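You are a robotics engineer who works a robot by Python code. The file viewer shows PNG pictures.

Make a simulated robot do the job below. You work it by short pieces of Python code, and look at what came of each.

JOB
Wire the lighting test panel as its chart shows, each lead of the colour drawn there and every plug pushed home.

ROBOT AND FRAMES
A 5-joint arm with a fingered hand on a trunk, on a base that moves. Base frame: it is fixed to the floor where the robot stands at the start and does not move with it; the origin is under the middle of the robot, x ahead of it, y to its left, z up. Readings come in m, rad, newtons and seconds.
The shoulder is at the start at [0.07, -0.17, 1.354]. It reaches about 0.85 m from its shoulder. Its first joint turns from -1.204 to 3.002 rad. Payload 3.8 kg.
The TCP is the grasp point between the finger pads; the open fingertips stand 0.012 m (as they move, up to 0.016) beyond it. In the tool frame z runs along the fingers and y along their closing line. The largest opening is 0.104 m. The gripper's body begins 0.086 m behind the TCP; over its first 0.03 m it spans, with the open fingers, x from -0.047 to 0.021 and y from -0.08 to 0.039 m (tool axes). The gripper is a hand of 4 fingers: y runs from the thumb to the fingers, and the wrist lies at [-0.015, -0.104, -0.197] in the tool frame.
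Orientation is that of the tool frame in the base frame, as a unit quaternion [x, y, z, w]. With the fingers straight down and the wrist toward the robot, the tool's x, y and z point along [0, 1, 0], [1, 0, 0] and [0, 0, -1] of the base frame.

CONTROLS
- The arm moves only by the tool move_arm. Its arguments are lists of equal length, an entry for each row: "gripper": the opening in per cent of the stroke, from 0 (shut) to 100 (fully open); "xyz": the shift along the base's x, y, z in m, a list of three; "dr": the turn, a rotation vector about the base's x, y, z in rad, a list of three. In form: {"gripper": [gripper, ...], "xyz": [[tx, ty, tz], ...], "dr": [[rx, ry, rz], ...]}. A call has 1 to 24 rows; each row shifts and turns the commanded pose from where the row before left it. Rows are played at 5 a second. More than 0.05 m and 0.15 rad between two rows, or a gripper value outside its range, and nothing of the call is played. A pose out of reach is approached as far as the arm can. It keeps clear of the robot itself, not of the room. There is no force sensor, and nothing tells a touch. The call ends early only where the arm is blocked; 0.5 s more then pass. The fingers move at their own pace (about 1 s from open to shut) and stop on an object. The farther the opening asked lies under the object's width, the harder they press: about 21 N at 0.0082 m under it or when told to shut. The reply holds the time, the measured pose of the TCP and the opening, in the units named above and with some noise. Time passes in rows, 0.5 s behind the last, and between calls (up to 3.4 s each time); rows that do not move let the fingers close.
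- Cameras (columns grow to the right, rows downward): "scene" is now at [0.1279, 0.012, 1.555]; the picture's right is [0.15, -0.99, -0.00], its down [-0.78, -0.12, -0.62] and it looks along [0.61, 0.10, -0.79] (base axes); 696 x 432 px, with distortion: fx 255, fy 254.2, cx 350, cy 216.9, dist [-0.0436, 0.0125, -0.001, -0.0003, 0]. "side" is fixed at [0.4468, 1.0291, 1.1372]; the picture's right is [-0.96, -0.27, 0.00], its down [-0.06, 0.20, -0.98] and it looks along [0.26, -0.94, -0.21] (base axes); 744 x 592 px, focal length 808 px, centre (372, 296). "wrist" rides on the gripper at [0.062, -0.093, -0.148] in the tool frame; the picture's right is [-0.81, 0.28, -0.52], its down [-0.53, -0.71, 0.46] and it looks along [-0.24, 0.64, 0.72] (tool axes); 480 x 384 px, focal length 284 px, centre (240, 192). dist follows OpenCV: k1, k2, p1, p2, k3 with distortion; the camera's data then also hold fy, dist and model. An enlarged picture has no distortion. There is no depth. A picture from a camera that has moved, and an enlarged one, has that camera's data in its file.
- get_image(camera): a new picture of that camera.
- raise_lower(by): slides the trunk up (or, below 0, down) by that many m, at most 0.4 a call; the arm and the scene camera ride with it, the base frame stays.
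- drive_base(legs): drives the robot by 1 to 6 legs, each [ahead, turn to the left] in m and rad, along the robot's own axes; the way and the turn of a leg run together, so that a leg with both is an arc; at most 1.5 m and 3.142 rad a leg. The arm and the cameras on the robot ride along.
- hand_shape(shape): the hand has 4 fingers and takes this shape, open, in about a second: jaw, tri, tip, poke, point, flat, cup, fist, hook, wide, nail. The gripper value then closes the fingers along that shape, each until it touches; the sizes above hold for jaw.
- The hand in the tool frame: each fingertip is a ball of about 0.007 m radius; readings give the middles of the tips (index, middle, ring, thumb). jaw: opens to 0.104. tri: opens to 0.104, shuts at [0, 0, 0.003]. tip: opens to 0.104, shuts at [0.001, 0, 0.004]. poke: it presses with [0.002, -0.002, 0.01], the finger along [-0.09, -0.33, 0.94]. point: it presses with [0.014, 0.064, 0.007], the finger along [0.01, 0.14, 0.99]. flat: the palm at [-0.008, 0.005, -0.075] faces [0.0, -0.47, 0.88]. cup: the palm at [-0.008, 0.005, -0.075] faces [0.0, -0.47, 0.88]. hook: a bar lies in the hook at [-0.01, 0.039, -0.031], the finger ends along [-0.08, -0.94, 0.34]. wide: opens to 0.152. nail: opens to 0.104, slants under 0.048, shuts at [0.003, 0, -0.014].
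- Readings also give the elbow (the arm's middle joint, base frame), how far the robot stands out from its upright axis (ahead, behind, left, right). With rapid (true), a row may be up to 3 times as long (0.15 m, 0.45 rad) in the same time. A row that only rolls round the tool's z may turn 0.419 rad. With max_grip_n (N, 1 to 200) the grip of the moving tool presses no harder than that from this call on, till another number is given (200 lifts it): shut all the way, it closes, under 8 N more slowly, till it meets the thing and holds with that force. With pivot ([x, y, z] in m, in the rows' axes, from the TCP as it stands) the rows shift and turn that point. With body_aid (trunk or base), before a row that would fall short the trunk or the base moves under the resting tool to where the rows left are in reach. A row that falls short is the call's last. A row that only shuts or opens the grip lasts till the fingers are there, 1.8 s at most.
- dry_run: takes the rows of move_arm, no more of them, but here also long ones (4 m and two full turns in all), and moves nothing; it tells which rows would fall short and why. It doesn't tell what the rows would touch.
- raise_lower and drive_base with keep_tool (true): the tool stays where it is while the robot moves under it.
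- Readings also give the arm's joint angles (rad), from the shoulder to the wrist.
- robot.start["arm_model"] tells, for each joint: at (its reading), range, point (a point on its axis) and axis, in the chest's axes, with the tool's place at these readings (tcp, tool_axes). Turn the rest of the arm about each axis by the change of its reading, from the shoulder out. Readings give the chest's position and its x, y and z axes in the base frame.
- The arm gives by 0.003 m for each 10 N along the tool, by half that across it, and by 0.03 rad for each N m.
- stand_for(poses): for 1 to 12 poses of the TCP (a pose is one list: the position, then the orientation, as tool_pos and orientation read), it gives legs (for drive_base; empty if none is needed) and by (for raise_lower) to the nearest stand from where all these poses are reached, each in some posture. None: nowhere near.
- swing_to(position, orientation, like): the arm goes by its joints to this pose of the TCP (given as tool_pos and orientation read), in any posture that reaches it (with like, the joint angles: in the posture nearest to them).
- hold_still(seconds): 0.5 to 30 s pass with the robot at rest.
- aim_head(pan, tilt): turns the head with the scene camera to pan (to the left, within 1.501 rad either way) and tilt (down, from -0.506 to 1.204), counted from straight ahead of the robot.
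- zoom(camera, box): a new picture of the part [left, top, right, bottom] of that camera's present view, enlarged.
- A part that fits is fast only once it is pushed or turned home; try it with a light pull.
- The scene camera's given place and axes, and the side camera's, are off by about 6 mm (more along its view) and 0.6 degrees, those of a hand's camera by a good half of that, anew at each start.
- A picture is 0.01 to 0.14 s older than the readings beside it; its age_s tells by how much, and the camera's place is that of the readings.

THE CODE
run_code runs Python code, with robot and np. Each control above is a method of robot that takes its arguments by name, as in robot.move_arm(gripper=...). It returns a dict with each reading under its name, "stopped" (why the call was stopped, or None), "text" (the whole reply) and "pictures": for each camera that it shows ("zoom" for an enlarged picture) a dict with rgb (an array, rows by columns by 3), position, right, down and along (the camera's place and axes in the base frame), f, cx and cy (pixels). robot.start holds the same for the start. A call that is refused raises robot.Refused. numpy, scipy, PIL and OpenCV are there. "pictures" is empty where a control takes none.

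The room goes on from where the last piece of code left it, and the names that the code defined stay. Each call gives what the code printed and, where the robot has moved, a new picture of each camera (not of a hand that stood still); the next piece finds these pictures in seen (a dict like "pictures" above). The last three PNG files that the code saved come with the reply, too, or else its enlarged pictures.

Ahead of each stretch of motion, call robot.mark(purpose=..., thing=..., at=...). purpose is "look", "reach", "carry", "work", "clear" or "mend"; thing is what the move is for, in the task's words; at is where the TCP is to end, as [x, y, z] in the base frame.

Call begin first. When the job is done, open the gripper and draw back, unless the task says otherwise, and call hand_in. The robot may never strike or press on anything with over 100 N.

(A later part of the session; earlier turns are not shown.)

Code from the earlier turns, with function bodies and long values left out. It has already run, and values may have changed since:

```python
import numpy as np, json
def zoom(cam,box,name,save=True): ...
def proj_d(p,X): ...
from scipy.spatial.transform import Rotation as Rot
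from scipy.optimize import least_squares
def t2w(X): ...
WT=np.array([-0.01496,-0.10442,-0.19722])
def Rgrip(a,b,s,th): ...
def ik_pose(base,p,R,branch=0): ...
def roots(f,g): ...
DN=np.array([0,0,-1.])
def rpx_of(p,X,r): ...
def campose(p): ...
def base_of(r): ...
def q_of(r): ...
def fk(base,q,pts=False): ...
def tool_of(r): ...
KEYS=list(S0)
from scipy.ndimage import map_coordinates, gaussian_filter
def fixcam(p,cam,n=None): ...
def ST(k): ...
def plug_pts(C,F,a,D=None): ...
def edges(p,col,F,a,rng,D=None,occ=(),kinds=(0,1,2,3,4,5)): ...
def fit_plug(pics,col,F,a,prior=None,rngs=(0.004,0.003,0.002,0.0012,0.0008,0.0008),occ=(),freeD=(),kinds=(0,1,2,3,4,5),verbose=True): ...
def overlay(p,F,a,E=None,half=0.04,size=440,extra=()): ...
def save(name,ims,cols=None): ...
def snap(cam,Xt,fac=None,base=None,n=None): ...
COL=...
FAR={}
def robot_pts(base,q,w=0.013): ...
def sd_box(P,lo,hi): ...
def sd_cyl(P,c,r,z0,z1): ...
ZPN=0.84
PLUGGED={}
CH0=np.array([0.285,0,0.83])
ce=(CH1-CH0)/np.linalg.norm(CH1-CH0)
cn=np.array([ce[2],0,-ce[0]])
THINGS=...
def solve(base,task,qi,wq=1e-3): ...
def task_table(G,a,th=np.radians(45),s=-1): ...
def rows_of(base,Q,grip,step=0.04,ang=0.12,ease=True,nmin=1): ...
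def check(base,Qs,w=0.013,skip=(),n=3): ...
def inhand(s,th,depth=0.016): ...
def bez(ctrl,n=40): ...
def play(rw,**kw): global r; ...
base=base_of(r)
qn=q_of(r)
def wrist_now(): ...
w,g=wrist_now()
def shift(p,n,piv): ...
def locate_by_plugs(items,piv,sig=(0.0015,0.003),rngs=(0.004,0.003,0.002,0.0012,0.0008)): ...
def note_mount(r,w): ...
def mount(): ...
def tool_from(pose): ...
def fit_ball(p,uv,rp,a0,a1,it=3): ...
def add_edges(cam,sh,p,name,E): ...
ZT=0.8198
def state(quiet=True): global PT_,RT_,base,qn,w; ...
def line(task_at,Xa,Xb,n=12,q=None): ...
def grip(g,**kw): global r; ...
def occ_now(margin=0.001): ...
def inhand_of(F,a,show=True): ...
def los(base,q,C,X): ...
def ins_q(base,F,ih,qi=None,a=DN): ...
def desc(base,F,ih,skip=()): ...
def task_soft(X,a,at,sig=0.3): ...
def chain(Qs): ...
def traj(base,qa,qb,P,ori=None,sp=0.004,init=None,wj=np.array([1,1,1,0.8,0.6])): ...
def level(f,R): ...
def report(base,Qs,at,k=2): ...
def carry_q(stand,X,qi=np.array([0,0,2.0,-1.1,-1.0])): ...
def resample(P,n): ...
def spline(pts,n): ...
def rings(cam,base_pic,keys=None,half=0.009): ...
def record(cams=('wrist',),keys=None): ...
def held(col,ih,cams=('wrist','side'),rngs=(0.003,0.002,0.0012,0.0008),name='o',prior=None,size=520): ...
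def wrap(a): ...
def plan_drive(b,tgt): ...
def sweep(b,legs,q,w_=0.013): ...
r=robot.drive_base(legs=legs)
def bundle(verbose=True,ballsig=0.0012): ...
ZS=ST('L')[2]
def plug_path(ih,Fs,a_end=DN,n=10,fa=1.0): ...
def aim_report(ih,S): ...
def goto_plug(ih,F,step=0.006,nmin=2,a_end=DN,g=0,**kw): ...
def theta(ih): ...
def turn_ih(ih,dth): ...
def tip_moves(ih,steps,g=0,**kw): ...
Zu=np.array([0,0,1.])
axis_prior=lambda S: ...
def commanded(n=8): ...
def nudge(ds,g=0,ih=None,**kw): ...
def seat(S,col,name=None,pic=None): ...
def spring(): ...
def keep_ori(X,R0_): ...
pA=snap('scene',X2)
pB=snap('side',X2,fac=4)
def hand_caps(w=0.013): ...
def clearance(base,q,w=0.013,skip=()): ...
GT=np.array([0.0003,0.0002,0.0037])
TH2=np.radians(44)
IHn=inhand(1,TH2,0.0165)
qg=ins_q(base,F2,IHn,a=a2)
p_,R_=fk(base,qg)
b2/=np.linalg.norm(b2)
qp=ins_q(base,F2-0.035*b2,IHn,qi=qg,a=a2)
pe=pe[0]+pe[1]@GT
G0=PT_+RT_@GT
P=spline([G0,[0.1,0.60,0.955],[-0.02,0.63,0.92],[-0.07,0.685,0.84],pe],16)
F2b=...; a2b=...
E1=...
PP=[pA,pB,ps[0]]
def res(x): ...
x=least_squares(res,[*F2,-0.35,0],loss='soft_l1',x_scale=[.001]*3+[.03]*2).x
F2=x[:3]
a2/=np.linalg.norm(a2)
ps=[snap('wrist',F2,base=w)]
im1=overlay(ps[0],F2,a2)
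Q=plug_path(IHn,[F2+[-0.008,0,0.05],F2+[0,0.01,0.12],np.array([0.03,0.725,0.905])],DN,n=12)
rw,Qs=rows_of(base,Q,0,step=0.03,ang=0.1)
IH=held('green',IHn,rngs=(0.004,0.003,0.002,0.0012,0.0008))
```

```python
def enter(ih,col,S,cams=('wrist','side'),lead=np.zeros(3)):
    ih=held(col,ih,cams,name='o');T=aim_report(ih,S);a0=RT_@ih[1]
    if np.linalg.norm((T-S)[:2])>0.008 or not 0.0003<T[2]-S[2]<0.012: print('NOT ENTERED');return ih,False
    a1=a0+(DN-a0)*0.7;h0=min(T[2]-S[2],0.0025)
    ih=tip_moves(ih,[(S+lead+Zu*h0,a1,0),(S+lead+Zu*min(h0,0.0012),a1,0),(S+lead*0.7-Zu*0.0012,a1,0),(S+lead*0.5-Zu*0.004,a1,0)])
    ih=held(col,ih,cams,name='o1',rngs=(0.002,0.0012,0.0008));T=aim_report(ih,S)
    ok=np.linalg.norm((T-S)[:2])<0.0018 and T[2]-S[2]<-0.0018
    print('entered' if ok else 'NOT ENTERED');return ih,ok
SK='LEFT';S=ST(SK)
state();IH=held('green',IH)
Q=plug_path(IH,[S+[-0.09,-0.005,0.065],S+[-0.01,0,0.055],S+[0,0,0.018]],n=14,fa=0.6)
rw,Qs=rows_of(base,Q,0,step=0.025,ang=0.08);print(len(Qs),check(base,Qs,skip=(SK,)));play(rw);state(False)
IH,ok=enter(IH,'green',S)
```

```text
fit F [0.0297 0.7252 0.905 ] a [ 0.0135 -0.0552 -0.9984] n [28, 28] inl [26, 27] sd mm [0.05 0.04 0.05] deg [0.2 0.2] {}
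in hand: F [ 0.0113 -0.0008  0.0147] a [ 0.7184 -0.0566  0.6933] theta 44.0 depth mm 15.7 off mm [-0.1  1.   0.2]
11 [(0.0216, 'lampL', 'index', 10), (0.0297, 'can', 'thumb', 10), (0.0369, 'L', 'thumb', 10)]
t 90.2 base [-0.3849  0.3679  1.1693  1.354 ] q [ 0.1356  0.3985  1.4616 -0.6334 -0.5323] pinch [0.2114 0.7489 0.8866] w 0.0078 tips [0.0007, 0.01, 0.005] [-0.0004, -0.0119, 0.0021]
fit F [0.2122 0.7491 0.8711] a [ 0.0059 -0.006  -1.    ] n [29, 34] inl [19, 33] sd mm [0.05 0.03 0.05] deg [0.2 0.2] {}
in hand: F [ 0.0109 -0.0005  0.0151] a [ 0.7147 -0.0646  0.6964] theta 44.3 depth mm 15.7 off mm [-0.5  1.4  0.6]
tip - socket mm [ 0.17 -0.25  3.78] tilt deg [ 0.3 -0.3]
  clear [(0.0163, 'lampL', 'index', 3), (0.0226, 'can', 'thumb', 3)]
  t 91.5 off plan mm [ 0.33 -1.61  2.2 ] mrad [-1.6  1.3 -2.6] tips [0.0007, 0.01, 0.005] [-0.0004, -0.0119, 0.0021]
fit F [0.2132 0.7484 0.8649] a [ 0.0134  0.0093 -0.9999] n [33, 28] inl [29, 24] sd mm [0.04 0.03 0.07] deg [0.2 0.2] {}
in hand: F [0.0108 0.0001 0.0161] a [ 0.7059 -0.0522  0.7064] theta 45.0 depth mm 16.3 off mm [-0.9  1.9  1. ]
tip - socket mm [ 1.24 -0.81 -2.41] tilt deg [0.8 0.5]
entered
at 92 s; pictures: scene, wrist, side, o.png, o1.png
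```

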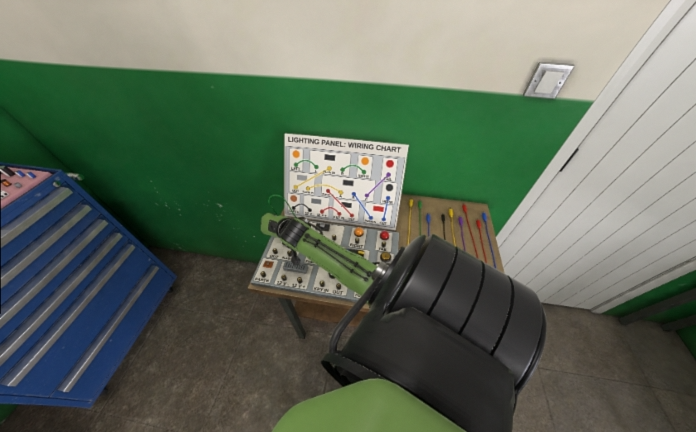

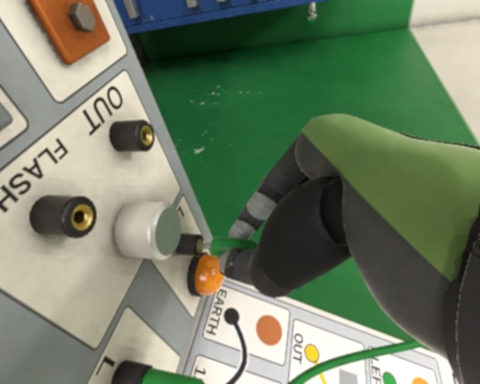

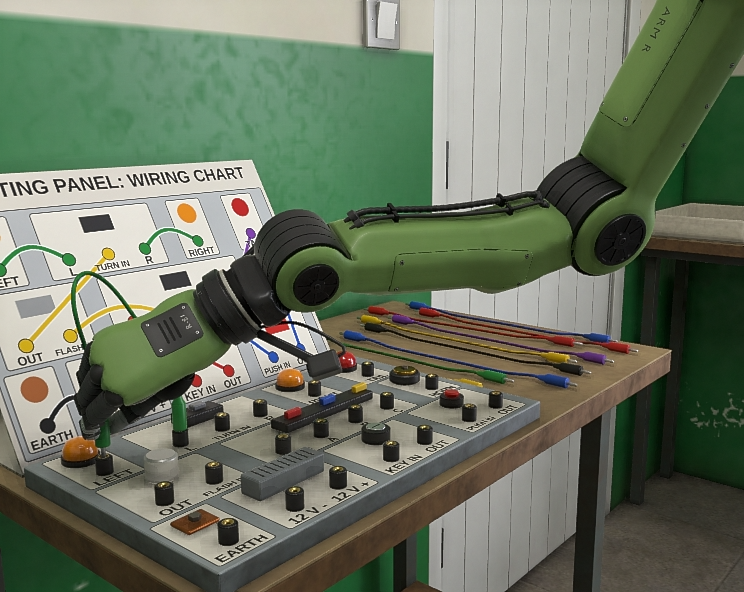

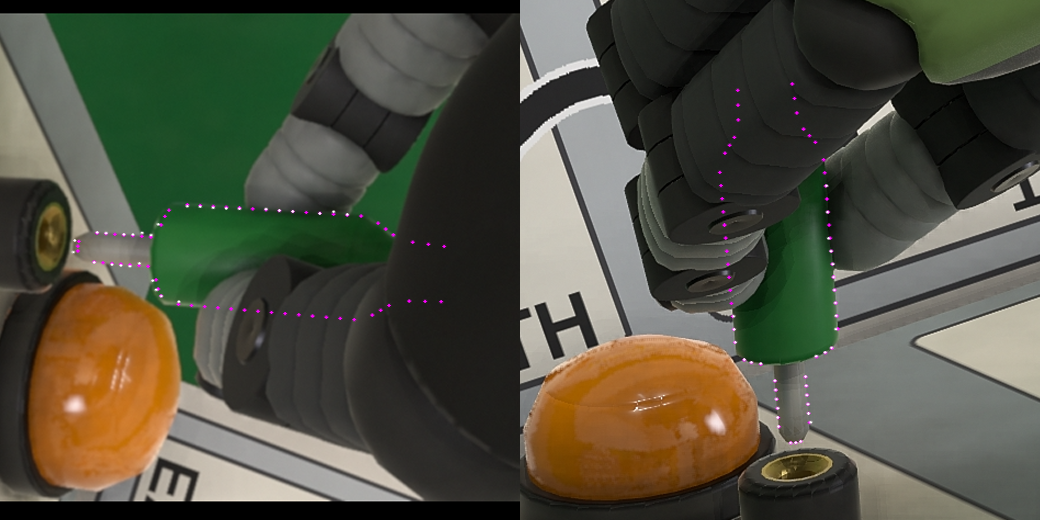

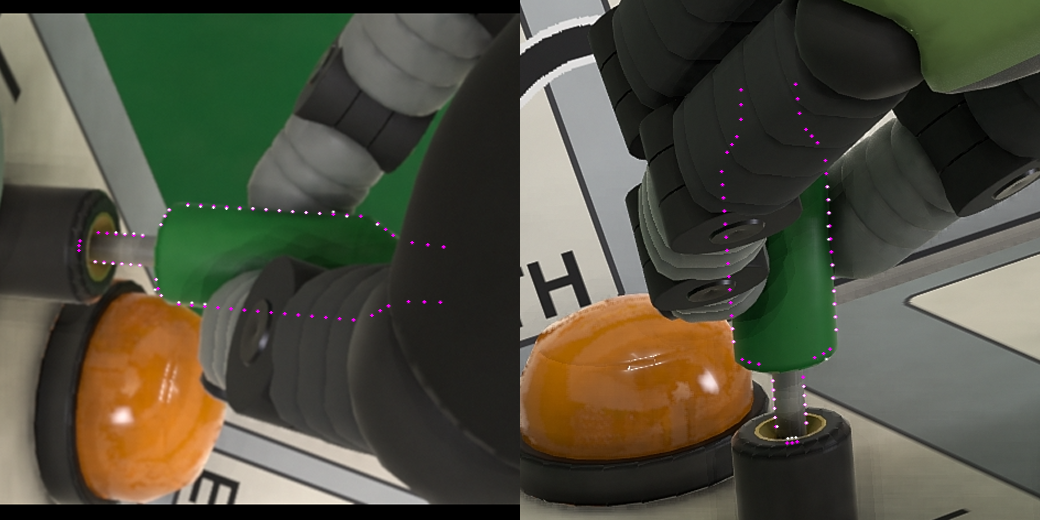

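```python
def find_ring3(p,X,rng=0.002):
    """centre of a socket's gold ring in the plane of its top, by rays"""
    im=p['rgb'].astype(np.float32);y=((im[...,0]+im[...,1])/2-im[...,2]);bad=(np.abs(im[...,0]-im[...,1])>0.35*np.maximum(im[...,0],im[...,1])+6)
    y=np.where(bad,0,y);c=np.array(X,float);an=np.radians(np.arange(0,360,7.5));D=np.stack([np.cos(an),np.sin(an),0*an],1);H,W=y.shape
    v=(c-p['position']);vh=np.array([v[0],v[1],0]);vh/=np.linalg.norm(vh);el=abs(v[2])/np.linalg.norm(v)
    for rg in (rng,0.0012,0.0007):
        s=np.arange(0.0046-rg-0.0004,0.0046+rg+0.00041,0.00005);P=c+D[:,None]*s[None,:,None];uv=proj_d(p,P.reshape(-1,3)).reshape(len(an),len(s),2)-0.5
        val=map_coordinates(y,[uv[...,1],uv[...,0]],order=1,cval=0);g=-np.gradient(gaussian_filter(val,(0,3),mode='nearest'),axis=1);j=g[:,8:-8].argmax(1)+8;i=np.arange(len(an))
        inn=val[i,np.maximum(j-8,0)];out=val[i,np.minimum(j+10,len(s)-1)];ok=(inn>14)&(out<0.55*inn)&(uv[i,j,0]>1)&(uv[i,j,0]<W-2)&(uv[i,j,1]>1)&(uv[i,j,1]<H-2)
        if ok.sum()<16: return None
        Pe=P[i,j][ok]
        so=least_squares(lambda x:np.append((np.linalg.norm(Pe[:,:2]-x[:2],axis=1)-x[2])/0.00012,(x[2]-0.00455)/0.00005),[c[0],c[1],0.00455],loss='cauchy',x_scale=0.001);c[:2]=so.x[:2]
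    inl=np.abs(so.fun[:-1])<2.5
    if inl.sum()<20 or np.linalg.norm(D[ok][inl].mean(0))>0.55: return None
    return proj_d(p,c),c,inl.sum()
def wrist_fix(keys=None,verbose=True):
    """small correction of the wrist camera's place from the free sockets it sees"""
    fb=fixcam(w,'wrist');obs=[];piv=PT_+RT_@GT
    for k in sorted(keys or KEYS,key=lambda k:np.linalg.norm(ST(k)-piv))[:9]:
        X=ST(k);d=X-fb['position']
        if k in PLUGGED or d@fb['along']<0.3*np.linalg.norm(d): continue
        uv=proj_d(fb,X)
        if not(8<uv[0]<472 and 8<uv[1]<376) or los(base,qn,fb['position']+d/np.linalg.norm(d)*0.05,X)<-0.006: continue
        p=snap('wrist',X,base=w,fac=5);f=find_ring3(p,X,0.003)
        if f: obs.append((k,p,f[0],X,rpx_of(p,X,1)))
    def res(x): return np.concatenate([x[:3]/0.0008,x[3:]/0.002]+[(proj_d(shift(p,x,piv),X)-uv)/s/0.00015 for k,p,uv,X,s in obs])
    so=least_squares(res,np.zeros(6),x_scale=0.001,loss='soft_l1',f_scale=2)
    if verbose: print('  wrist fix mm',(so.x[:3]*1e3).round(1),[o[0] for o in obs],'rms',(np.sqrt(np.mean(so.fun[6:]**2))*0.15).round(2) if obs else None)
    return so.x,piv
def held(col,ih,cams=('wrist','side'),rngs=(0.003,0.002,0.0012,0.0008),name='o',prior=None,size=480,fix=True,scan=False):
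    F=PT_+RT_@ih[0];a=RT_@ih[1];ps=[snap(c,F-a*0.008,base=w if c=='wrist' else None,fac=4 if c=='wrist' else 6) for c in cams]
    if fix and F[2]<0.93 and F[0]>0.0:
        n,piv=wrist_fix();ps[0]=shift(ps[0],n,piv)
    occ=occ_now(-0.001)
    if scan:
        sc_=[]
        for d in np.radians(np.arange(-16,8.1,2)):
            i2=turn_ih(ih,d);sc_.append((sum(len(edges(p,col,PT_+RT_@i2[0],RT_@i2[1],0.0009,occ=occ,kinds=(0,1,2,4))) for p in ps)-abs(d)*20,d))
        ih=turn_ih(ih,max(sc_)[1]);F=PT_+RT_@ih[0];a=RT_@ih[1]
    F,a,E=fit_plug(ps,col,F,a,occ=occ,rngs=rngs,prior=prior);ih=inhand_of(F,a);held.n=[len(e) for e in E]
    held.ims=[overlay(p,F,a,e,size=size,half=0.034) for p,e in zip(ps,E)];save(name,held.ims);held.ps=ps;return ih
robot.mark(purpose='work',thing='green plug in LEFT',at=t2w(S+Zu*0.02).round(3).tolist())
state();IH=held('green',IH,rngs=(0.002,0.0012,0.0008));T=aim_report(IH,S);s0=spring()
nudge([[0,0,-0.003]]*4);s1=spring();IH=held('green',IH,name='o1',rngs=(0.006,0.004,0.003,0.002,0.0012,0.0008),prior=axis_prior(S));T=aim_report(IH,S)
```

```text
wrist fix mm [ 0.3  1.8 -0.8] ['LEFT', 'OUTF', 'FLASH'] rms 0.07
fit F [0.212  0.7491 0.8646] a [ 0.0088  0.0099 -0.9999] n [36, 36] inl [33, 33] sd mm [0.04 0.03 0.06] deg [0.2 0.2] {}
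in hand: F [0.0119 0.0008 0.0155] a [ 0.7092 -0.0516  0.7032] theta 44.8 depth mm 16.6 off mm [-0.   2.6  0.2]
tip - socket mm [-0.03 -0.07 -2.75] tilt deg [0.5 0.6]
  spring mm [-0.8  0.7 -0.9]
  clear [(0.0125, 'lampL', 'index', 3), (0.0164, 'can', 'thumb', 3)]
  t 92.8 off plan mm [-1.11  2.19  3.66] mrad [ 4.2 -6.  -0.8] tips [0.0007, 0.01, 0.005] [-0.001, -0.0111, 0.0023]
  spring mm [ 0.4 -1.3 -4.4]
  wrist fix mm [1.1 0.8 0.4] ['LEFT', 'OUTF', 'FLASH'] rms 0.07
fit F [0.2119 0.7496 0.8585] a [ 0.0155 -0.0413 -0.999 ] n [29, 26] inl [27, 21] sd mm [0.05 0.04 0.06] deg [0.2 0.3] {}
in hand: F [ 0.0095 -0.0008  0.0145] a [ 0.7067 -0.1068  0.6994] theta 44.7 depth mm 14.4 off mm [-0.5  1.3  0.7]
tip - socket mm [ 0.   -0.22 -8.76] tilt deg [ 0.9 -2.4]
at 93 s; pictures: scene, wrist, side, o.png, o1.png
```

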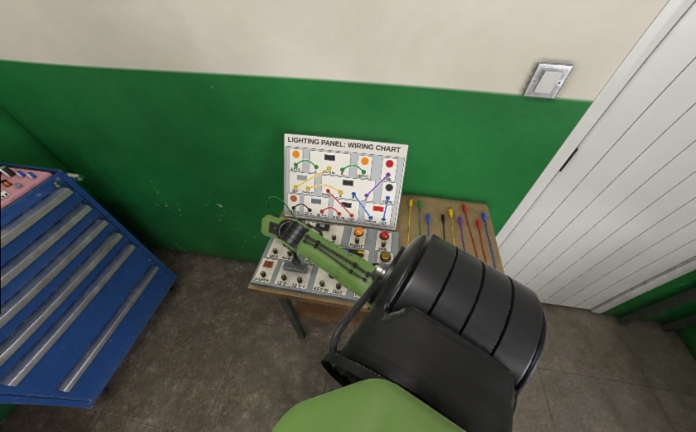

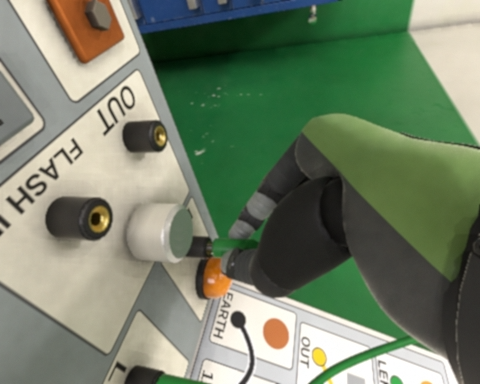

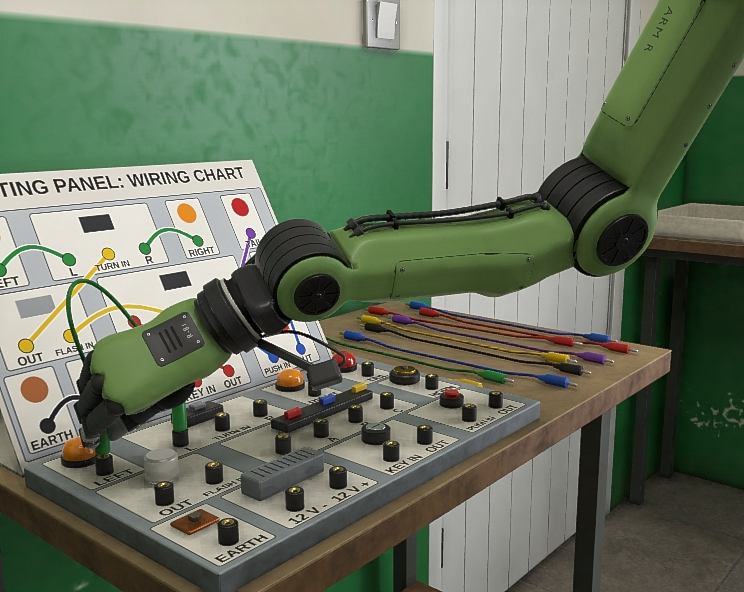

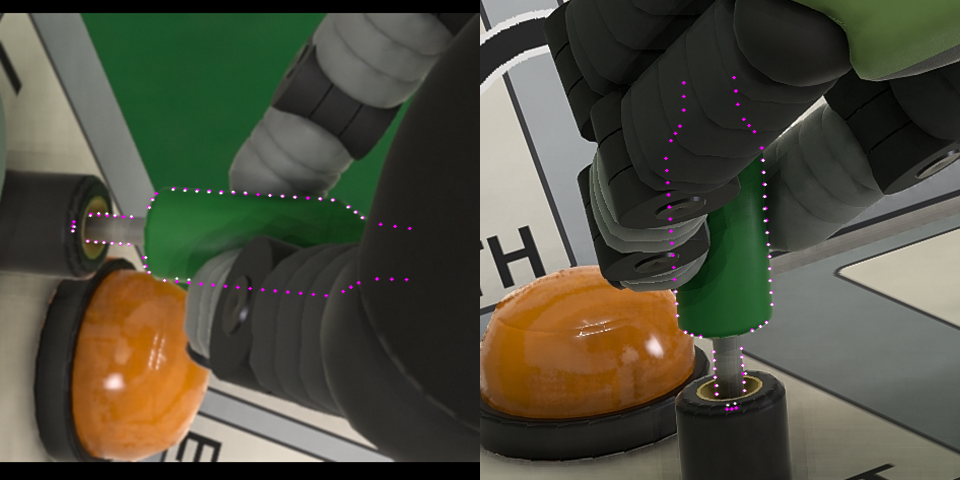

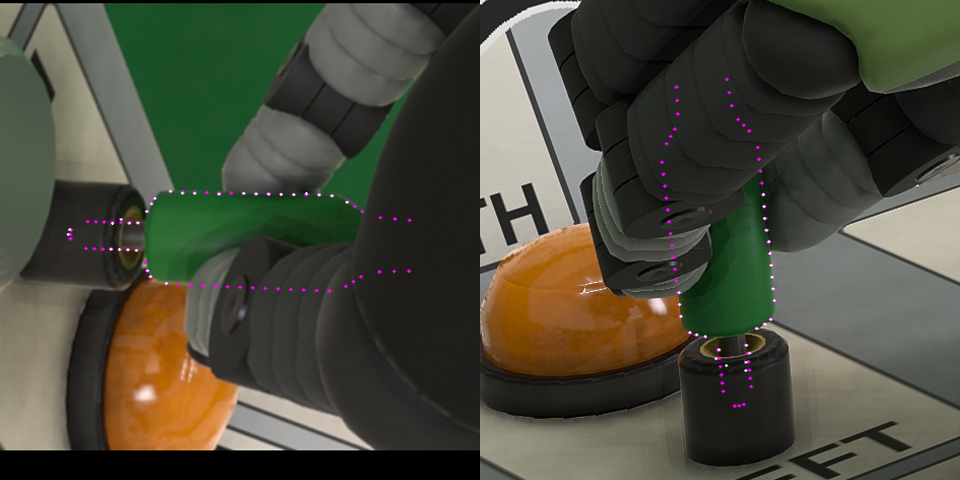

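```python
def state(quiet=True,fix=True):
    global base,qn,w,PT_,RT_,WFIX
    w=robot.get_image(camera='wrist')['pictures']['wrist']
    if state.last is not r: note_mount(r,w);state.last=r
    pc,Rc=tool_from(campose(w));b=base_of(r);q0_=q_of(r);p2,R2=tool_of(r)
    def solve_state(pc,Rc,sp,sr):
        def res(x):
            p,R=fk(x[5:],x[:5]);return np.concatenate([(p-pc)/sp,Rot.from_matrix(R@Rc.T).as_rotvec()/sr,(p-p2)/0.0009,Rot.from_matrix(R@R2.T).as_rotvec()/0.003,(x[:5]-q0_)/0.001,(x[5:]-b)/[0.001,0.001,0.0006,0.001]])
        x=least_squares(res,np.concatenate([q0_,b]),x_scale=0.001).x;return x[:5],x[5:]
    qn,base=solve_state(pc,Rc,0.0009,0.002);PT_,RT_=fk(base,qn);used=False
    if fix and PT_[2]<0.95 and PT_[0]>0.0 and PT_[1]>0.35:
        n,piv,m=wrist_fix(verbose=not quiet)
        if m:
            Rn=Rot.from_rotvec(n[3:]).as_matrix();qn,base=solve_state(piv+Rn@(pc-piv)+n[:3],Rn@Rc,0.00005 if m>1 else 0.0001,0.0002);PT_,RT_=fk(base,qn)
    state.rings=m if fix and PT_[2]<0.95 and PT_[0]>0.0 and PT_[1]>0.35 and 'm' in dir() else 0
    WFIX=(np.concatenate([PT_-pc,Rot.from_matrix(RT_@Rc.T).as_rotvec()]),pc)
    if not quiet: print('t',r['time_s'],'base',base,'q',qn.round(3),'pinch',PT_+RT_@GT,'w',r['width'],'tips',r['fingertips'][0],r['fingertips'][3])
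state.last=r
def wrist_fix(keys=None,verbose=True):
    fb=fixcam(w,'wrist');obs=[];piv=PT_+RT_@GT
    n0=np.concatenate([PT_-tool_from(campose(w))[0],[0,0,0]])
    for k in sorted(keys or KEYS,key=lambda k:np.linalg.norm(ST(k)-piv))[:9]:
        X=ST(k);d=X-fb['position']
        if k in PLUGGED or d@fb['along']<0.3*np.linalg.norm(d) or len(obs)>=4: continue
        uv=proj_d(fb,X)
        if not(8<uv[0]<472 and 8<uv[1]<376) or los(base,qn,fb['position']+d/np.linalg.norm(d)*0.05,X)<-0.006: continue
        p=snap('wrist',X,base=w,fac=5);f=find_ring3(shift(p,n0,piv),X,0.003)
        if f: obs.append((k,p,f[0],X,rpx_of(p,X,1)))
    def res(x): return np.concatenate([(x[:3]-n0[:3])/0.0006,x[3:]/0.002]+[(proj_d(shift(p,x,piv),X)-uv)/s/0.00015 for k,p,uv,X,s in obs])
    so=least_squares(res,n0,x_scale=0.001,loss='soft_l1',f_scale=2)
    if verbose: print('  wrist fix mm',(so.x[:3]*1e3).round(1),[o[0] for o in obs],'rms',(np.sqrt(np.mean(so.fun[6:]**2))*0.15).round(2) if obs else None)
    return so.x,piv,len(obs)
def wsnap(X,fac=4): return shift(snap('wrist',X,base=w,fac=fac),*WFIX)
def held(col,ih,cams=('wrist','side'),rngs=(0.003,0.002,0.0012,0.0008),name='o',prior=None,size=480,scan=False):
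    F=PT_+RT_@ih[0];a=RT_@ih[1];ps=[wsnap(F-a*0.008) if c=='wrist' else snap(c,F-a*0.008) for c in cams]
    occ=occ_now(-0.001)
    if scan:
        sc_=[]
        for d in np.radians(np.arange(-16,8.1,2)):
            i2=turn_ih(ih,d);sc_.append((sum(len(edges(p,col,PT_+RT_@i2[0],RT_@i2[1],0.0009,occ=occ,kinds=(0,1,2,4))) for p in ps)-abs(d)*20,d))
        ih=turn_ih(ih,max(sc_)[1]);F=PT_+RT_@ih[0];a=RT_@ih[1]
    F,a,E=fit_plug(ps,col,F,a,occ=occ,rngs=rngs,prior=prior,verbose=False);held.n=[len(e) for e in E];print('  n',held.n,end=' ');ih=inhand_of(F,a)
    held.ims=[overlay(p,F,a,e,size=size,half=0.034) for p,e in zip(ps,E)];save(name,held.ims);held.ps=ps;return ih
state(False);IH=held('green',IH,prior=axis_prior(S));T=aim_report(IH,S);a0=RT_@IH[1]
def upright(a0): return np.array([a0[0],a0[1],0])*0.026
c=upright(a0);left=T[2]-S[2]+0.013
nudge([c*0.6+[0,0,-0.001],c*0.4+[0,0,-left/2],[0,-0.0003,-left/2],[0,-0.0003,-0.002]]);s2=spring();ims=[seat(S,'green')]
nudge([-s2*0.5,-s2*0.5+[0,0,0.002],[0,0,0.003]]);spring();ims.append(seat(S,'green'));save('o1',ims)
```

```text
wrist fix mm [1.  0.7 0.5] ['LEFT', 'OUTF', 'FLASH'] rms 0.08
t 92.8 base [-0.3868  0.3692  1.1673  1.3542] q [ 0.142  0.388  1.405 -0.576 -0.54 ] pinch [0.2116 0.7503 0.8732] w 0.0078 tips [0.0007, 0.01, 0.005] [-0.001, -0.0111, 0.0023]
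  n [32, 24] in hand: F [ 0.0105 -0.0015  0.0141] a [ 0.7046 -0.1053  0.7017] theta 44.9 depth mm 15.0 off mm [ 0.1  0.7 -0. ]
tip - socket mm [ 0.07 -0.21 -8.78] tilt deg [ 0.9 -2.3]
  clear [(0.0124, 'lampL', 'index', 3), (0.0144, 'can', 'thumb', 3)]
  t 94.0 off plan mm [-0.28  0.98  3.02] mrad [ 1.  -2.6  1.2] tips [0.0007, 0.01, 0.005] [-0.001, -0.0111, 0.0023]
  spring mm [-0.2 -3.1 -7.8]
  seat gap mm -0.01 tilt [-0.1 -1. ] n 18
  clear [(0.0137, 'lampL', 'thumb', 0), (0.0186, 'can', 'thumb', 0)]
  t 94.8 off plan mm [  0.15  -2.93 -10.88] mrad [-11.2   7.4   0.7] tips [0.0007, 0.01, 0.005] [0.0009, -0.0125, 0.0026]
  spring mm [-0.1  0.1  2.7]
  seat gap mm -0.08 tilt [-0.1  0.4] n 20
at 95 s; pictures: scene, wrist, side, o.png, o1.png
```

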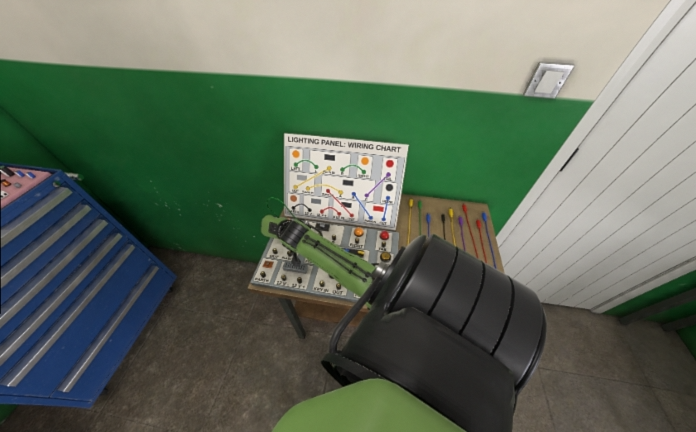

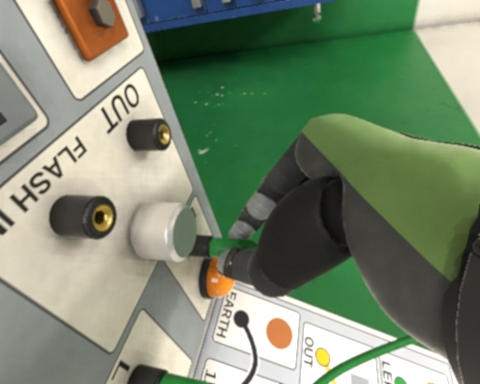

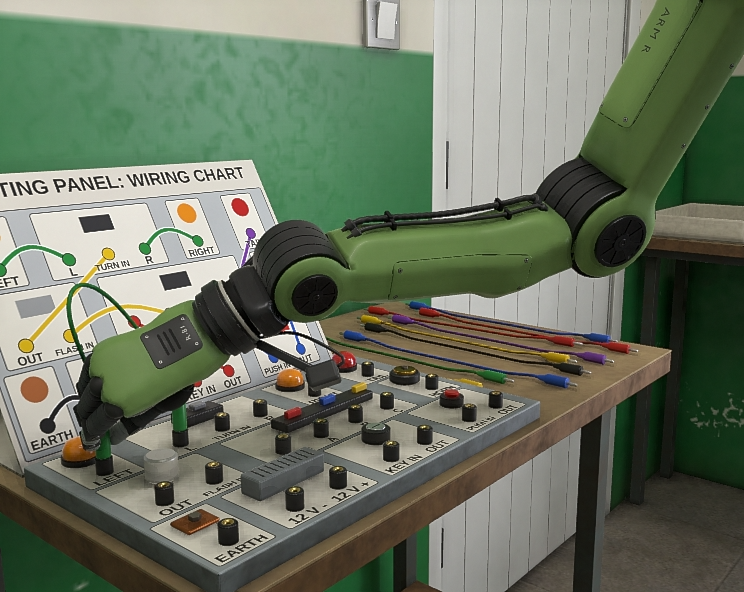

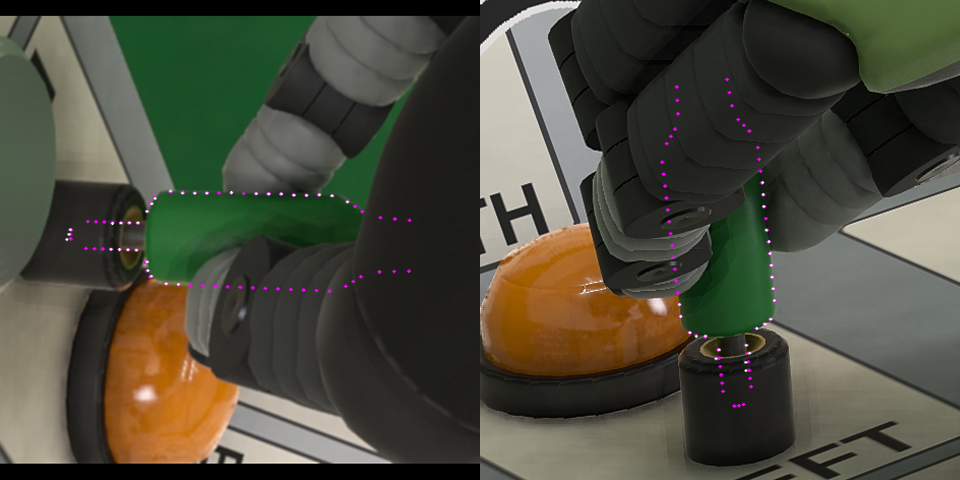

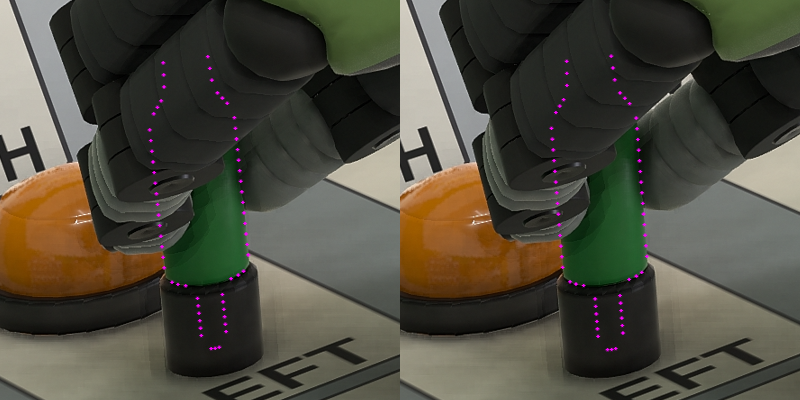

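```python
def away(ctrl,g=(26,26),qend=None,keep=0.35,step=0.04):
    """draw back: first with the hand's set kept, then on to qend"""
    G0=PT_+RT_@GT;R0_=RT_.copy();P=spline([G0,*ctrl],16)
    if qend is None:
        Q=[qn]
        for X in P[1:]: Q.append(solve(base,keep_ori(X,R0_),Q[-1],wq=2))
    else: Q=traj(base,qn,qend,P,lambda f,R:Rot.from_matrix(R@R0_.T).as_rotvec()/0.05*max(0,1-f/keep)**2,sp=0.005)
    rw,Qs=rows_of(base,Q,g,step=step,ang=0.13);print(len(Qs),check(base,Qs,0.027));return rw,Qs
robot.mark(purpose='clear',thing='green plug in LEFT',at=t2w([0.05,0.62,1.1]).round(3).tolist())
grip(26);state();PLUGGED['LEFT']='green';G0=PT_+RT_@GT
qt=solve(base,lambda p,R:(p+R@GT-np.array([0.08,0.64,1.08]))/0.001,np.array([0,0.5,2.0,-1.0,-0.3]),wq=3);print(qt)
rw,Qs=away([G0+[-0.035,0,0.018],G0+[-0.085,-0.03,0.085],[0.08,0.64,1.08]],qend=qt);report(base,Qs,IH[1])
play(rw);state(False)
ims=[seat(ST('LEFT'),'green'),seat(ST('L'),'green')];save('o',ims);zoom('side',[20,240,300,480],'o1');zoom('scene',[235,170,365,270],'o2')
```

```text
[-0.0131  0.5278  2.4933 -1.6445 -0.3085]
13 [(0.0028, 'LEFT', 'thumb', 0), (0.0159, 'can', 'thumb', 1), (0.0165, 'lampL', 'thumb', 0)]
[0.21  0.751 0.877] a [ 0.01 -0.05 -1.  ] y [-0.03  1.    0.06] [ 0.15  0.39  1.41 -0.59 -0.54]
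[0.172 0.75  0.897] a [-0.01 -0.06 -1.  ] y [-0.04  1.    0.05] [ 0.09  0.36  1.59 -0.74 -0.55]
[0.14  0.735 0.936] a [-0.08 -0.11 -0.99] y [ 0.01  1.   -0.  ] [ 0.07  0.35  1.81 -1.03 -0.5 ]
[0.118 0.713 0.976] a [-0.16 -0.15 -0.98] y [ 0.08  1.   -0.05] [ 0.09  0.36  2.   -1.32 -0.44]
[0.1   0.685 1.021] a [-0.21 -0.17 -0.96] y [ 0.17  0.98 -0.1 ] [ 0.13  0.38  2.17 -1.62 -0.38]
[0.082 0.649 1.071] a [-0.16 -0.13 -0.98] y [ 0.19  0.98 -0.05] [ 0.1   0.46  2.4  -1.77 -0.32]
[0.078 0.64  1.083] a [-0.06 -0.09 -0.99] y [0.1  0.99 0.02] [-0.01  0.53  2.49 -1.64 -0.31]
t 99.2 base [-0.3862  0.3679  1.1684  1.3534] q [-0.019  0.531  2.494 -1.639 -0.304] pinch [0.0795 0.6384 1.0789] w 0.0272 tips [-0.0007, 0.0211, 0.004] [-0.0001, -0.0215, 0.003]
  seat gap mm 0.04 tilt [-0.8 -0.7] n 45
  seat gap mm 0.5 tilt [ 1.4 -0.2] n 42
at 99 s; pictures: scene, wrist, side, o.png, o1.png, o2.png
```

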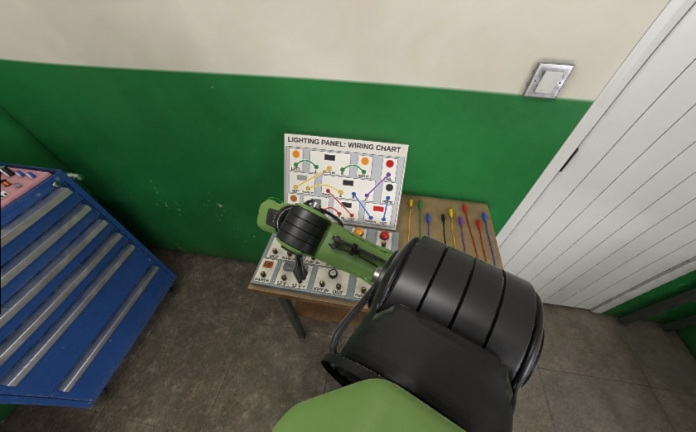

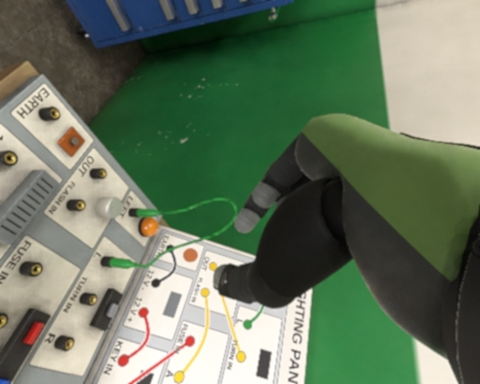

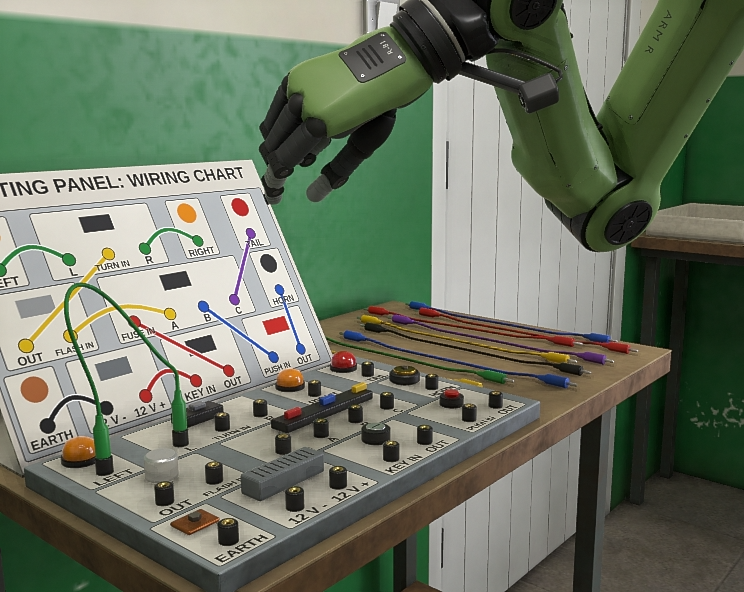

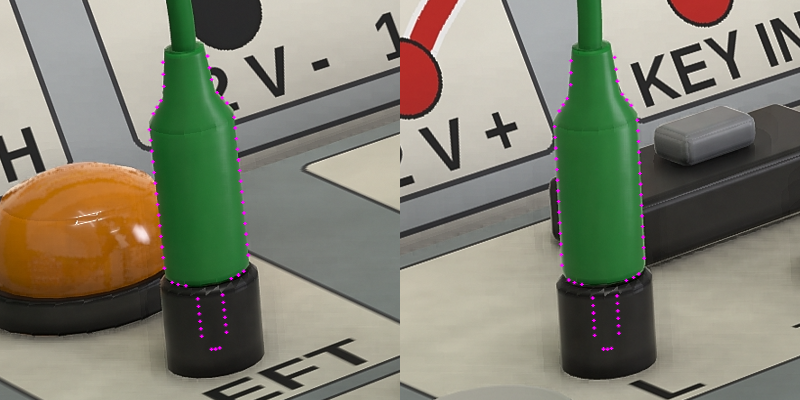

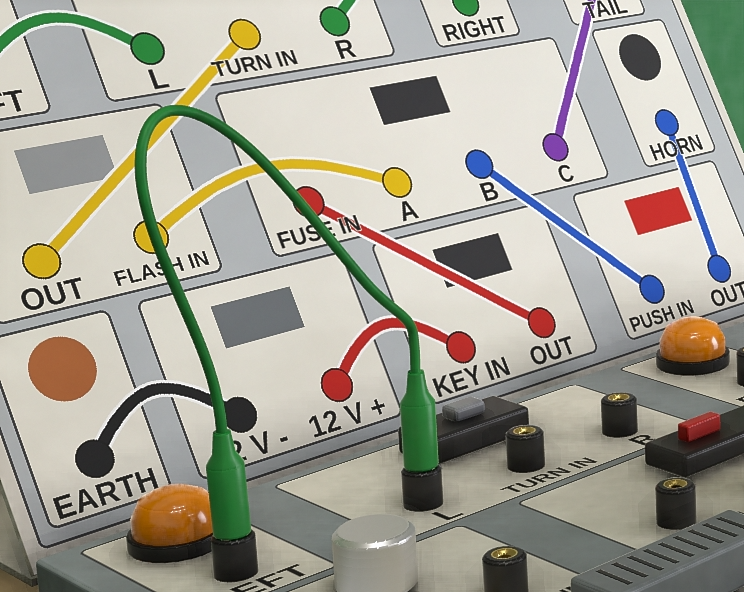

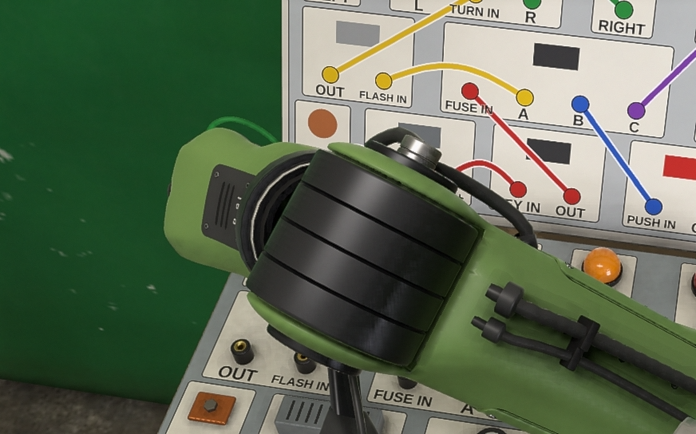

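```python
del FAR['grn2']
_clear0=clearance
def clearance(base,q,w=0.013,skip=()):
    o=_clear0(base,q,w,skip);p,R=fk(base,q)
    if p[2]<0.92 and p[1]<0.36:
        P,Rr,Nm=robot_pts(base,q,w)
        for k,(F,a) in FAR.items():
            if k in skip: continue
            t=(P-F)@a;rad=np.linalg.norm(P-F-t[:,None]*a,axis=1)
            d=np.minimum(np.hypot(np.maximum(0,np.maximum(t,-0.028-t)),np.maximum(rad-0.0065,0)),np.hypot(np.maximum(0,np.maximum(t-0.013,-0.04-t)),np.maximum(rad-0.002,0)))-Rr
            i=int(np.argmin(d));o.append((round(float(d[i]),4),k,Nm[i]))
    return sorted(o)
TH1=np.radians(48)
def pick_G(name,depth=0.0165):
    F,a=FAR[name];G=F-a*depth;G[2]=ZT+0.0088;return G,a
def pick_stand(name,psi=np.radians(84),cu=-0.31,h=None):
    G,a=pick_G(name);R=Rgrip(a,DN,-1,TH1);h=h or base[3]
    o=roots(lambda cv:ik_pose((cu,cv,psi,h),G-R@GT,R),np.arange(-0.6,0.4,0.01))
    o=[x for x in o if x[1][1]>0.3]
    return (np.array([cu,o[0][0],psi,h]),o[0][1]) if o else (None,None)
for k in FAR:
    b,q=pick_stand(k)
    print(k,b,None if q is None else q.round(2),None if q is None else [x for x in clearance(b,q,0.020,skip=(k,))[:4] if x[1]!='table'])
```

```text
yel1 [-0.31    0.007   1.4661  1.3534] [-0.07  0.85  0.83 -0.1   0.01] [(-0.0014, 'grn1', 'thumb'), (0.0251, 'chart', 'palm'), (0.0288, 'blu1', 'thumb')]
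grn1 [-0.31   -0.0204  1.4661  1.3534] [-0.12  0.87  0.86 -0.06  0.03] [(-0.001, 'yel1', 'index'), (0.0145, 'blu1', 'thumb'), (0.0415, 'blk', 'thumb')]
blu1 None None None
blk [-0.31   -0.2124  1.4661  1.3534] [ 0.1   0.71  0.91 -0.26 -0.2 ] [(0.0078, 'yel2', 'thumb'), (0.0171, 'blu1', 'index'), (0.0215, 'pur', 'thumb')]
yel2 [-0.31   -0.1746  1.4661  1.3534] [-0.07  0.82  0.92 -0.15 -0.03] [(-0.0019, 'blk', 'index'), (0.0008, 'pur', 'thumb'), (0.0262, 'red1', 'thumb')]
pur [-0.31   -0.3244  1.4661  1.3534] [ 0.32  0.64  0.71 -0.23 -0.34] [(0.0128, 'yel2', 'index'), (0.0225, 'red2', 'thumb'), (0.0249, 'blk', 'index')]
red1 [-0.31   -0.1592  1.4661  1.3534] [-0.22  0.91  0.82  0.11  0.07] [(0.0117, 'pur', 'index'), (0.0179, 'yel2', 'index'), (0.0185, 'red2', 'thumb')]
red2 None None None
blu2 [-0.31   -0.2999  1.4661  1.3534] [-0.07  0.82  0.93 -0.15 -0.03] [(-0.0016, 'red2', 'index'), (0.0381, 'red1', 'index'), (0.0489, 'pur', 'index')]
at 99 s; pictures: none, as the robot has not moved
```

```python
def apply_fix(n,piv):
    global PT_,RT_,qn,base,WFIX
    Rn=Rot.from_rotvec(n[3:]).as_matrix();p1=piv+Rn@(PT_-piv)+n[:3];R1=Rn@RT_;q0_,b=qn.copy(),base.copy()
    def res(x):
        p,R=fk(x[5:],x[:5]);return np.concatenate([(p-p1)/0.00005,Rot.from_matrix(R@R1.T).as_rotvec()/0.0002,(x[:5]-q0_)/0.001,(x[5:]-b)/[0.001,0.001,0.0006,0.001]])
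    x=least_squares(res,np.concatenate([q0_,b]),x_scale=0.001).x;qn,base=x[:5],x[5:];PT_,RT_=fk(base,qn)
    pc,Rc=tool_from(campose(w));WFIX=(np.concatenate([PT_-pc,Rot.from_matrix(RT_@Rc.T).as_rotvec()]),pc)
def fix_by_plugs(name):
    fb=fixcam(w,'wrist');items=[]
    for k in sorted(FAR,key=lambda k:np.linalg.norm(FAR[k][0]-FAR[name][0]))[:5]:
        X=FAR[k][0]-FAR[k][1]*0.012;d=X-fb['position'];uv=proj_d(fb,X)
        if d@fb['along']>0.03 and 15<uv[0]<465 and 15<uv[1]<370 and (k==name or los(base,qn,fb['position']+d/np.linalg.norm(d)*0.05,X)>0.004): items.append((wsnap(X,3),COL[k],*FAR[k]))
    piv=PT_+RT_@GT;n=locate_by_plugs(items,piv,sig=(0.001,0.002));apply_fix(n,piv)
    return [overlay(shift(p,n,piv),F,a,size=320) for p,c,F,a in items]
def drive_to(tgt,minclear=0.03,w_=0.02):
    global r
    legs=plan_drive(base,tgt);o=sweep(base,legs,qn,w_)
    assert min(x[2][0] for x in o)>minclear and max(x[0][0] for x in o)<-0.27
    r=robot.drive_base(legs=legs);state();print('  landed',base,'wanted',tgt,r['stopped'])
def go_pick(name,what,lat=0.0,opening=20,stand=None):
    global PG
    G,a=pick_G(name);G=G+np.array([-a[1],a[0],0])*lat;st,qg=stand or pick_stand(name)
    robot.mark(purpose='reach',thing=what,at=t2w(G).round(3).tolist())
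    drive_to(st)
    qg=solve(base,task_table(G,a,TH1),qg);p,R=fk(base,qg);at=R.T@a;print('  theta',np.degrees(np.arctan2(at[2],-at[0])).round(1),'yaw',at[1].round(3),'tilt',R[2,1].round(3))
    Gp=G+[0,0,0.02];qp=solve(base,task_table(Gp,a,TH1),qg);G0=PT_+RT_@GT
    P=bez([G0,[0.5*(G0[0]+G[0])-0.05,G[1]+0.3*(G0[1]-G[1]),max(G0[2],1.0)],G+[-0.05,-0.01,0.14],Gp],16)
    Q=traj(base,qn,qp,P,None,sp=0.008);rw,Qs=rows_of(base,Q,(r['width']/0.104*100,opening/104*100),step=0.045,ang=0.135);c=check(base,Qs,opening/1e3);print(' ',len(Qs),c);assert c[0][0]>0.005
    play(rw);state();ims=fix_by_plugs(name)
    Q=line(lambda X:task_table(X,a,TH1),PT_+RT_@GT,G);rw,Qs=rows_of(base,Q,opening/104*100,step=0.007,nmin=4);play(rw);state(False)
    ims2=fix_by_plugs(name);print('  pinch - aim mm',((PT_+RT_@GT-G)*1e3).round(1));PG=(G,a)
    save('o',ims[:3]+[overlay(wsnap(G,3),*FAR[name],size=320)])
go_pick('yel1','yellow lead, first plug',lat=0.0012,opening=19.5)
```

```text
legs [[-0.056, 0.69], [-0.261, 0.0], [-0.056, -0.393]] max base u -0.309 hand u -0.204 0.054 clear (0.1573, 'OUTP', 'upper')
  landed [-0.3103  0.0087  1.4594  1.3534] wanted [-0.31    0.007   1.4661  1.3534] None
  theta 48.2 yaw 0.001 tilt 0.0
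  18 [(-0.0146, 'chart', 'palm', 13), (0.0131, 'yel1', 'thumb', 17), (0.0145, 'grn1', 'thumb', 17)]
Traceback (most recent call last):
  File "code60", line 34, in <module>
    go_pick('yel1','yellow lead, first plug',lat=0.0012,opening=19.5)
    ~~~~~~~^^^^^^^^^^^^^^^^^^^^^^^^^^^^^^^^^^^^^^^^^^^^^^^^^^^^^^^^^^
  File "code60", line 29, in go_pick
    Q=traj(base,qn,qp,P,None,sp=0.008);rw,Qs=rows_of(base,Q,(r['width']/0.104*100,opening/104*100),step=0.045,ang=0.135);c=check(base,Qs,opening/1e3);print(' ',len(Qs),c);assert c[0][0]>0.005
                                                                                                                                                                                  ^^^^^^^^^^^^^
AssertionError
at 104 s; pictures: scene, wrist, side
```

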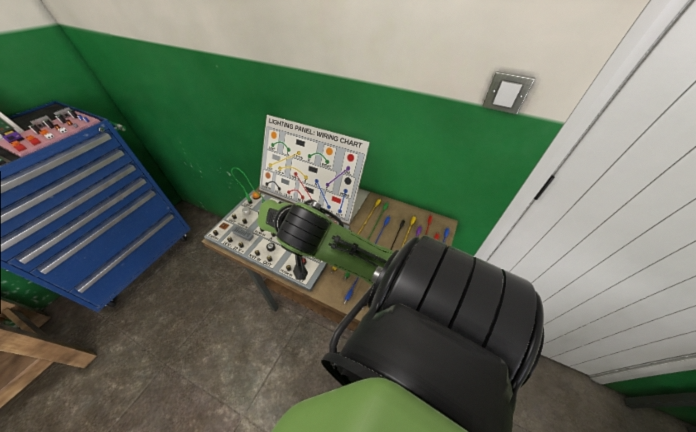

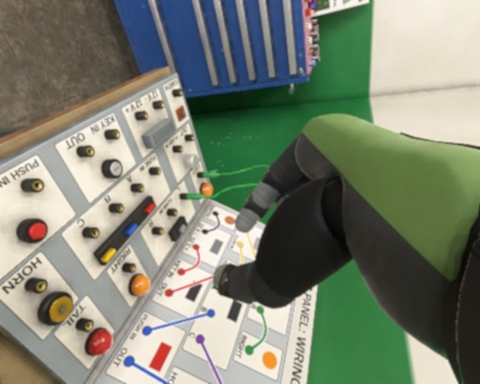

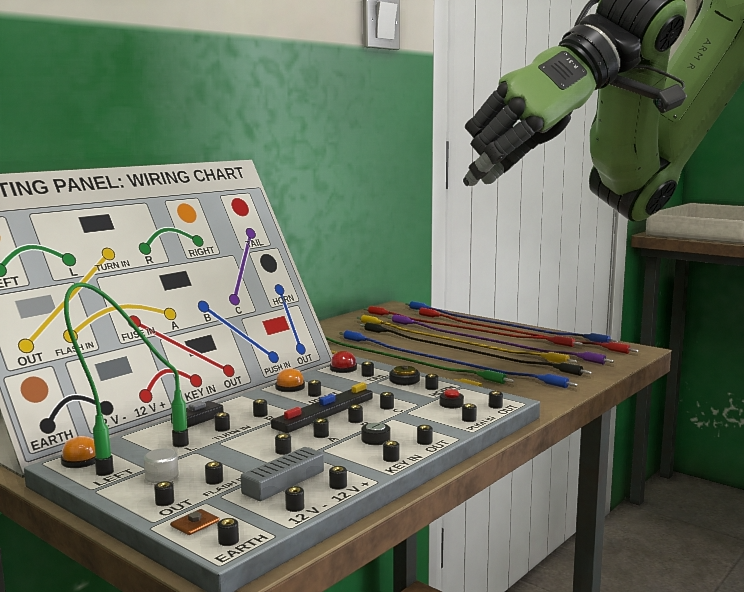

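```python
def approach(name,lat=0.0,opening=20):
    global PG
    G,a=pick_G(name);G=G+np.array([-a[1],a[0],0])*lat
    qg=solve(base,task_table(G,a,TH1),np.array([-0.1,0.85,0.9,-0.1,0.0]));p,Rg=fk(base,qg);at=Rg.T@a;print('  theta',np.degrees(np.arctan2(at[2],-at[0])).round(1),'yaw',at[1].round(3),'tilt',Rg[2,1].round(3))
    Gp=G+[0,0,0.02];qp=solve(base,task_table(Gp,a,TH1),qg);G0=PT_+RT_@GT;dv=-0.045 if G[1]>0.26 else -0.01
    P=bez([G0,[0.5*(G0[0]+G[0])-0.05,G[1]+dv+0.2*(G0[1]-G[1]),max(G0[2]-0.02,1.0)],G+[-0.04,dv,0.12],Gp],16)
    Q=traj(base,qn,qp,P,lambda f,R:np.array([R[2,1],R[0,1]-Rg[0,1],0])/0.1*max(0,f-0.3),sp=0.008);rw,Qs=rows_of(base,Q,(r['width']/0.104*100,opening/104*100),step=0.045,ang=0.135);c=check(base,Qs,opening/1e3);print(' ',len(Qs),c);assert c[0][0]>0.008
    play(rw);state();ims=fix_by_plugs(name)
    Q=line(lambda X:task_table(X,a,TH1),PT_+RT_@GT,G);rw,Qs=rows_of(base,Q,opening/104*100,step=0.007,nmin=4);play(rw);state(False)
    ims2=fix_by_plugs(name);print('  pinch - aim mm',((PT_+RT_@GT-G)*1e3).round(1));PG=(G,a)
    save('o',ims[:3]+[overlay(wsnap(G,3),*FAR[name],size=320)])
def go_pick(name,what,lat=0.0,opening=20,stand=None):
    G,a=pick_G(name);st,qg=stand or pick_stand(name)
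    robot.mark(purpose='reach',thing=what,at=t2w(G).round(3).tolist());drive_to(st);approach(name,lat,opening)
state();approach('yel1',lat=0.0012,opening=19.5)
```

```text
theta 48.2 yaw 0.001 tilt 0.0
  18 [(0.0105, 'chart', 'mid', 14), (0.0131, 'yel1', 'thumb', 17), (0.0145, 'grn1', 'thumb', 17)]
hand is off its reading by [-0.4  0.5 -0.6] mm [ 0.1 -0.  -0.1] mrad; rms mm 0.11 [40, 38, 36]
t 109.7 base [-0.3103  0.0097  1.4594  1.3534] q [-0.059  0.845  0.831 -0.099 -0.003] pinch [0.4433 0.3079 0.8293] w 0.0194 tips [-0.0004, 0.0173, 0.0049] [-0.0008, -0.0181, 0.0032]
hand is off its reading by [0.  1.  0.5] mm [-0.   0.1 -0.2] mrad; rms mm 0.12 [28, 33, 40]
  pinch - aim mm [1.  0.6 1.3]
at 110 s; pictures: scene, wrist, side, o.png
```

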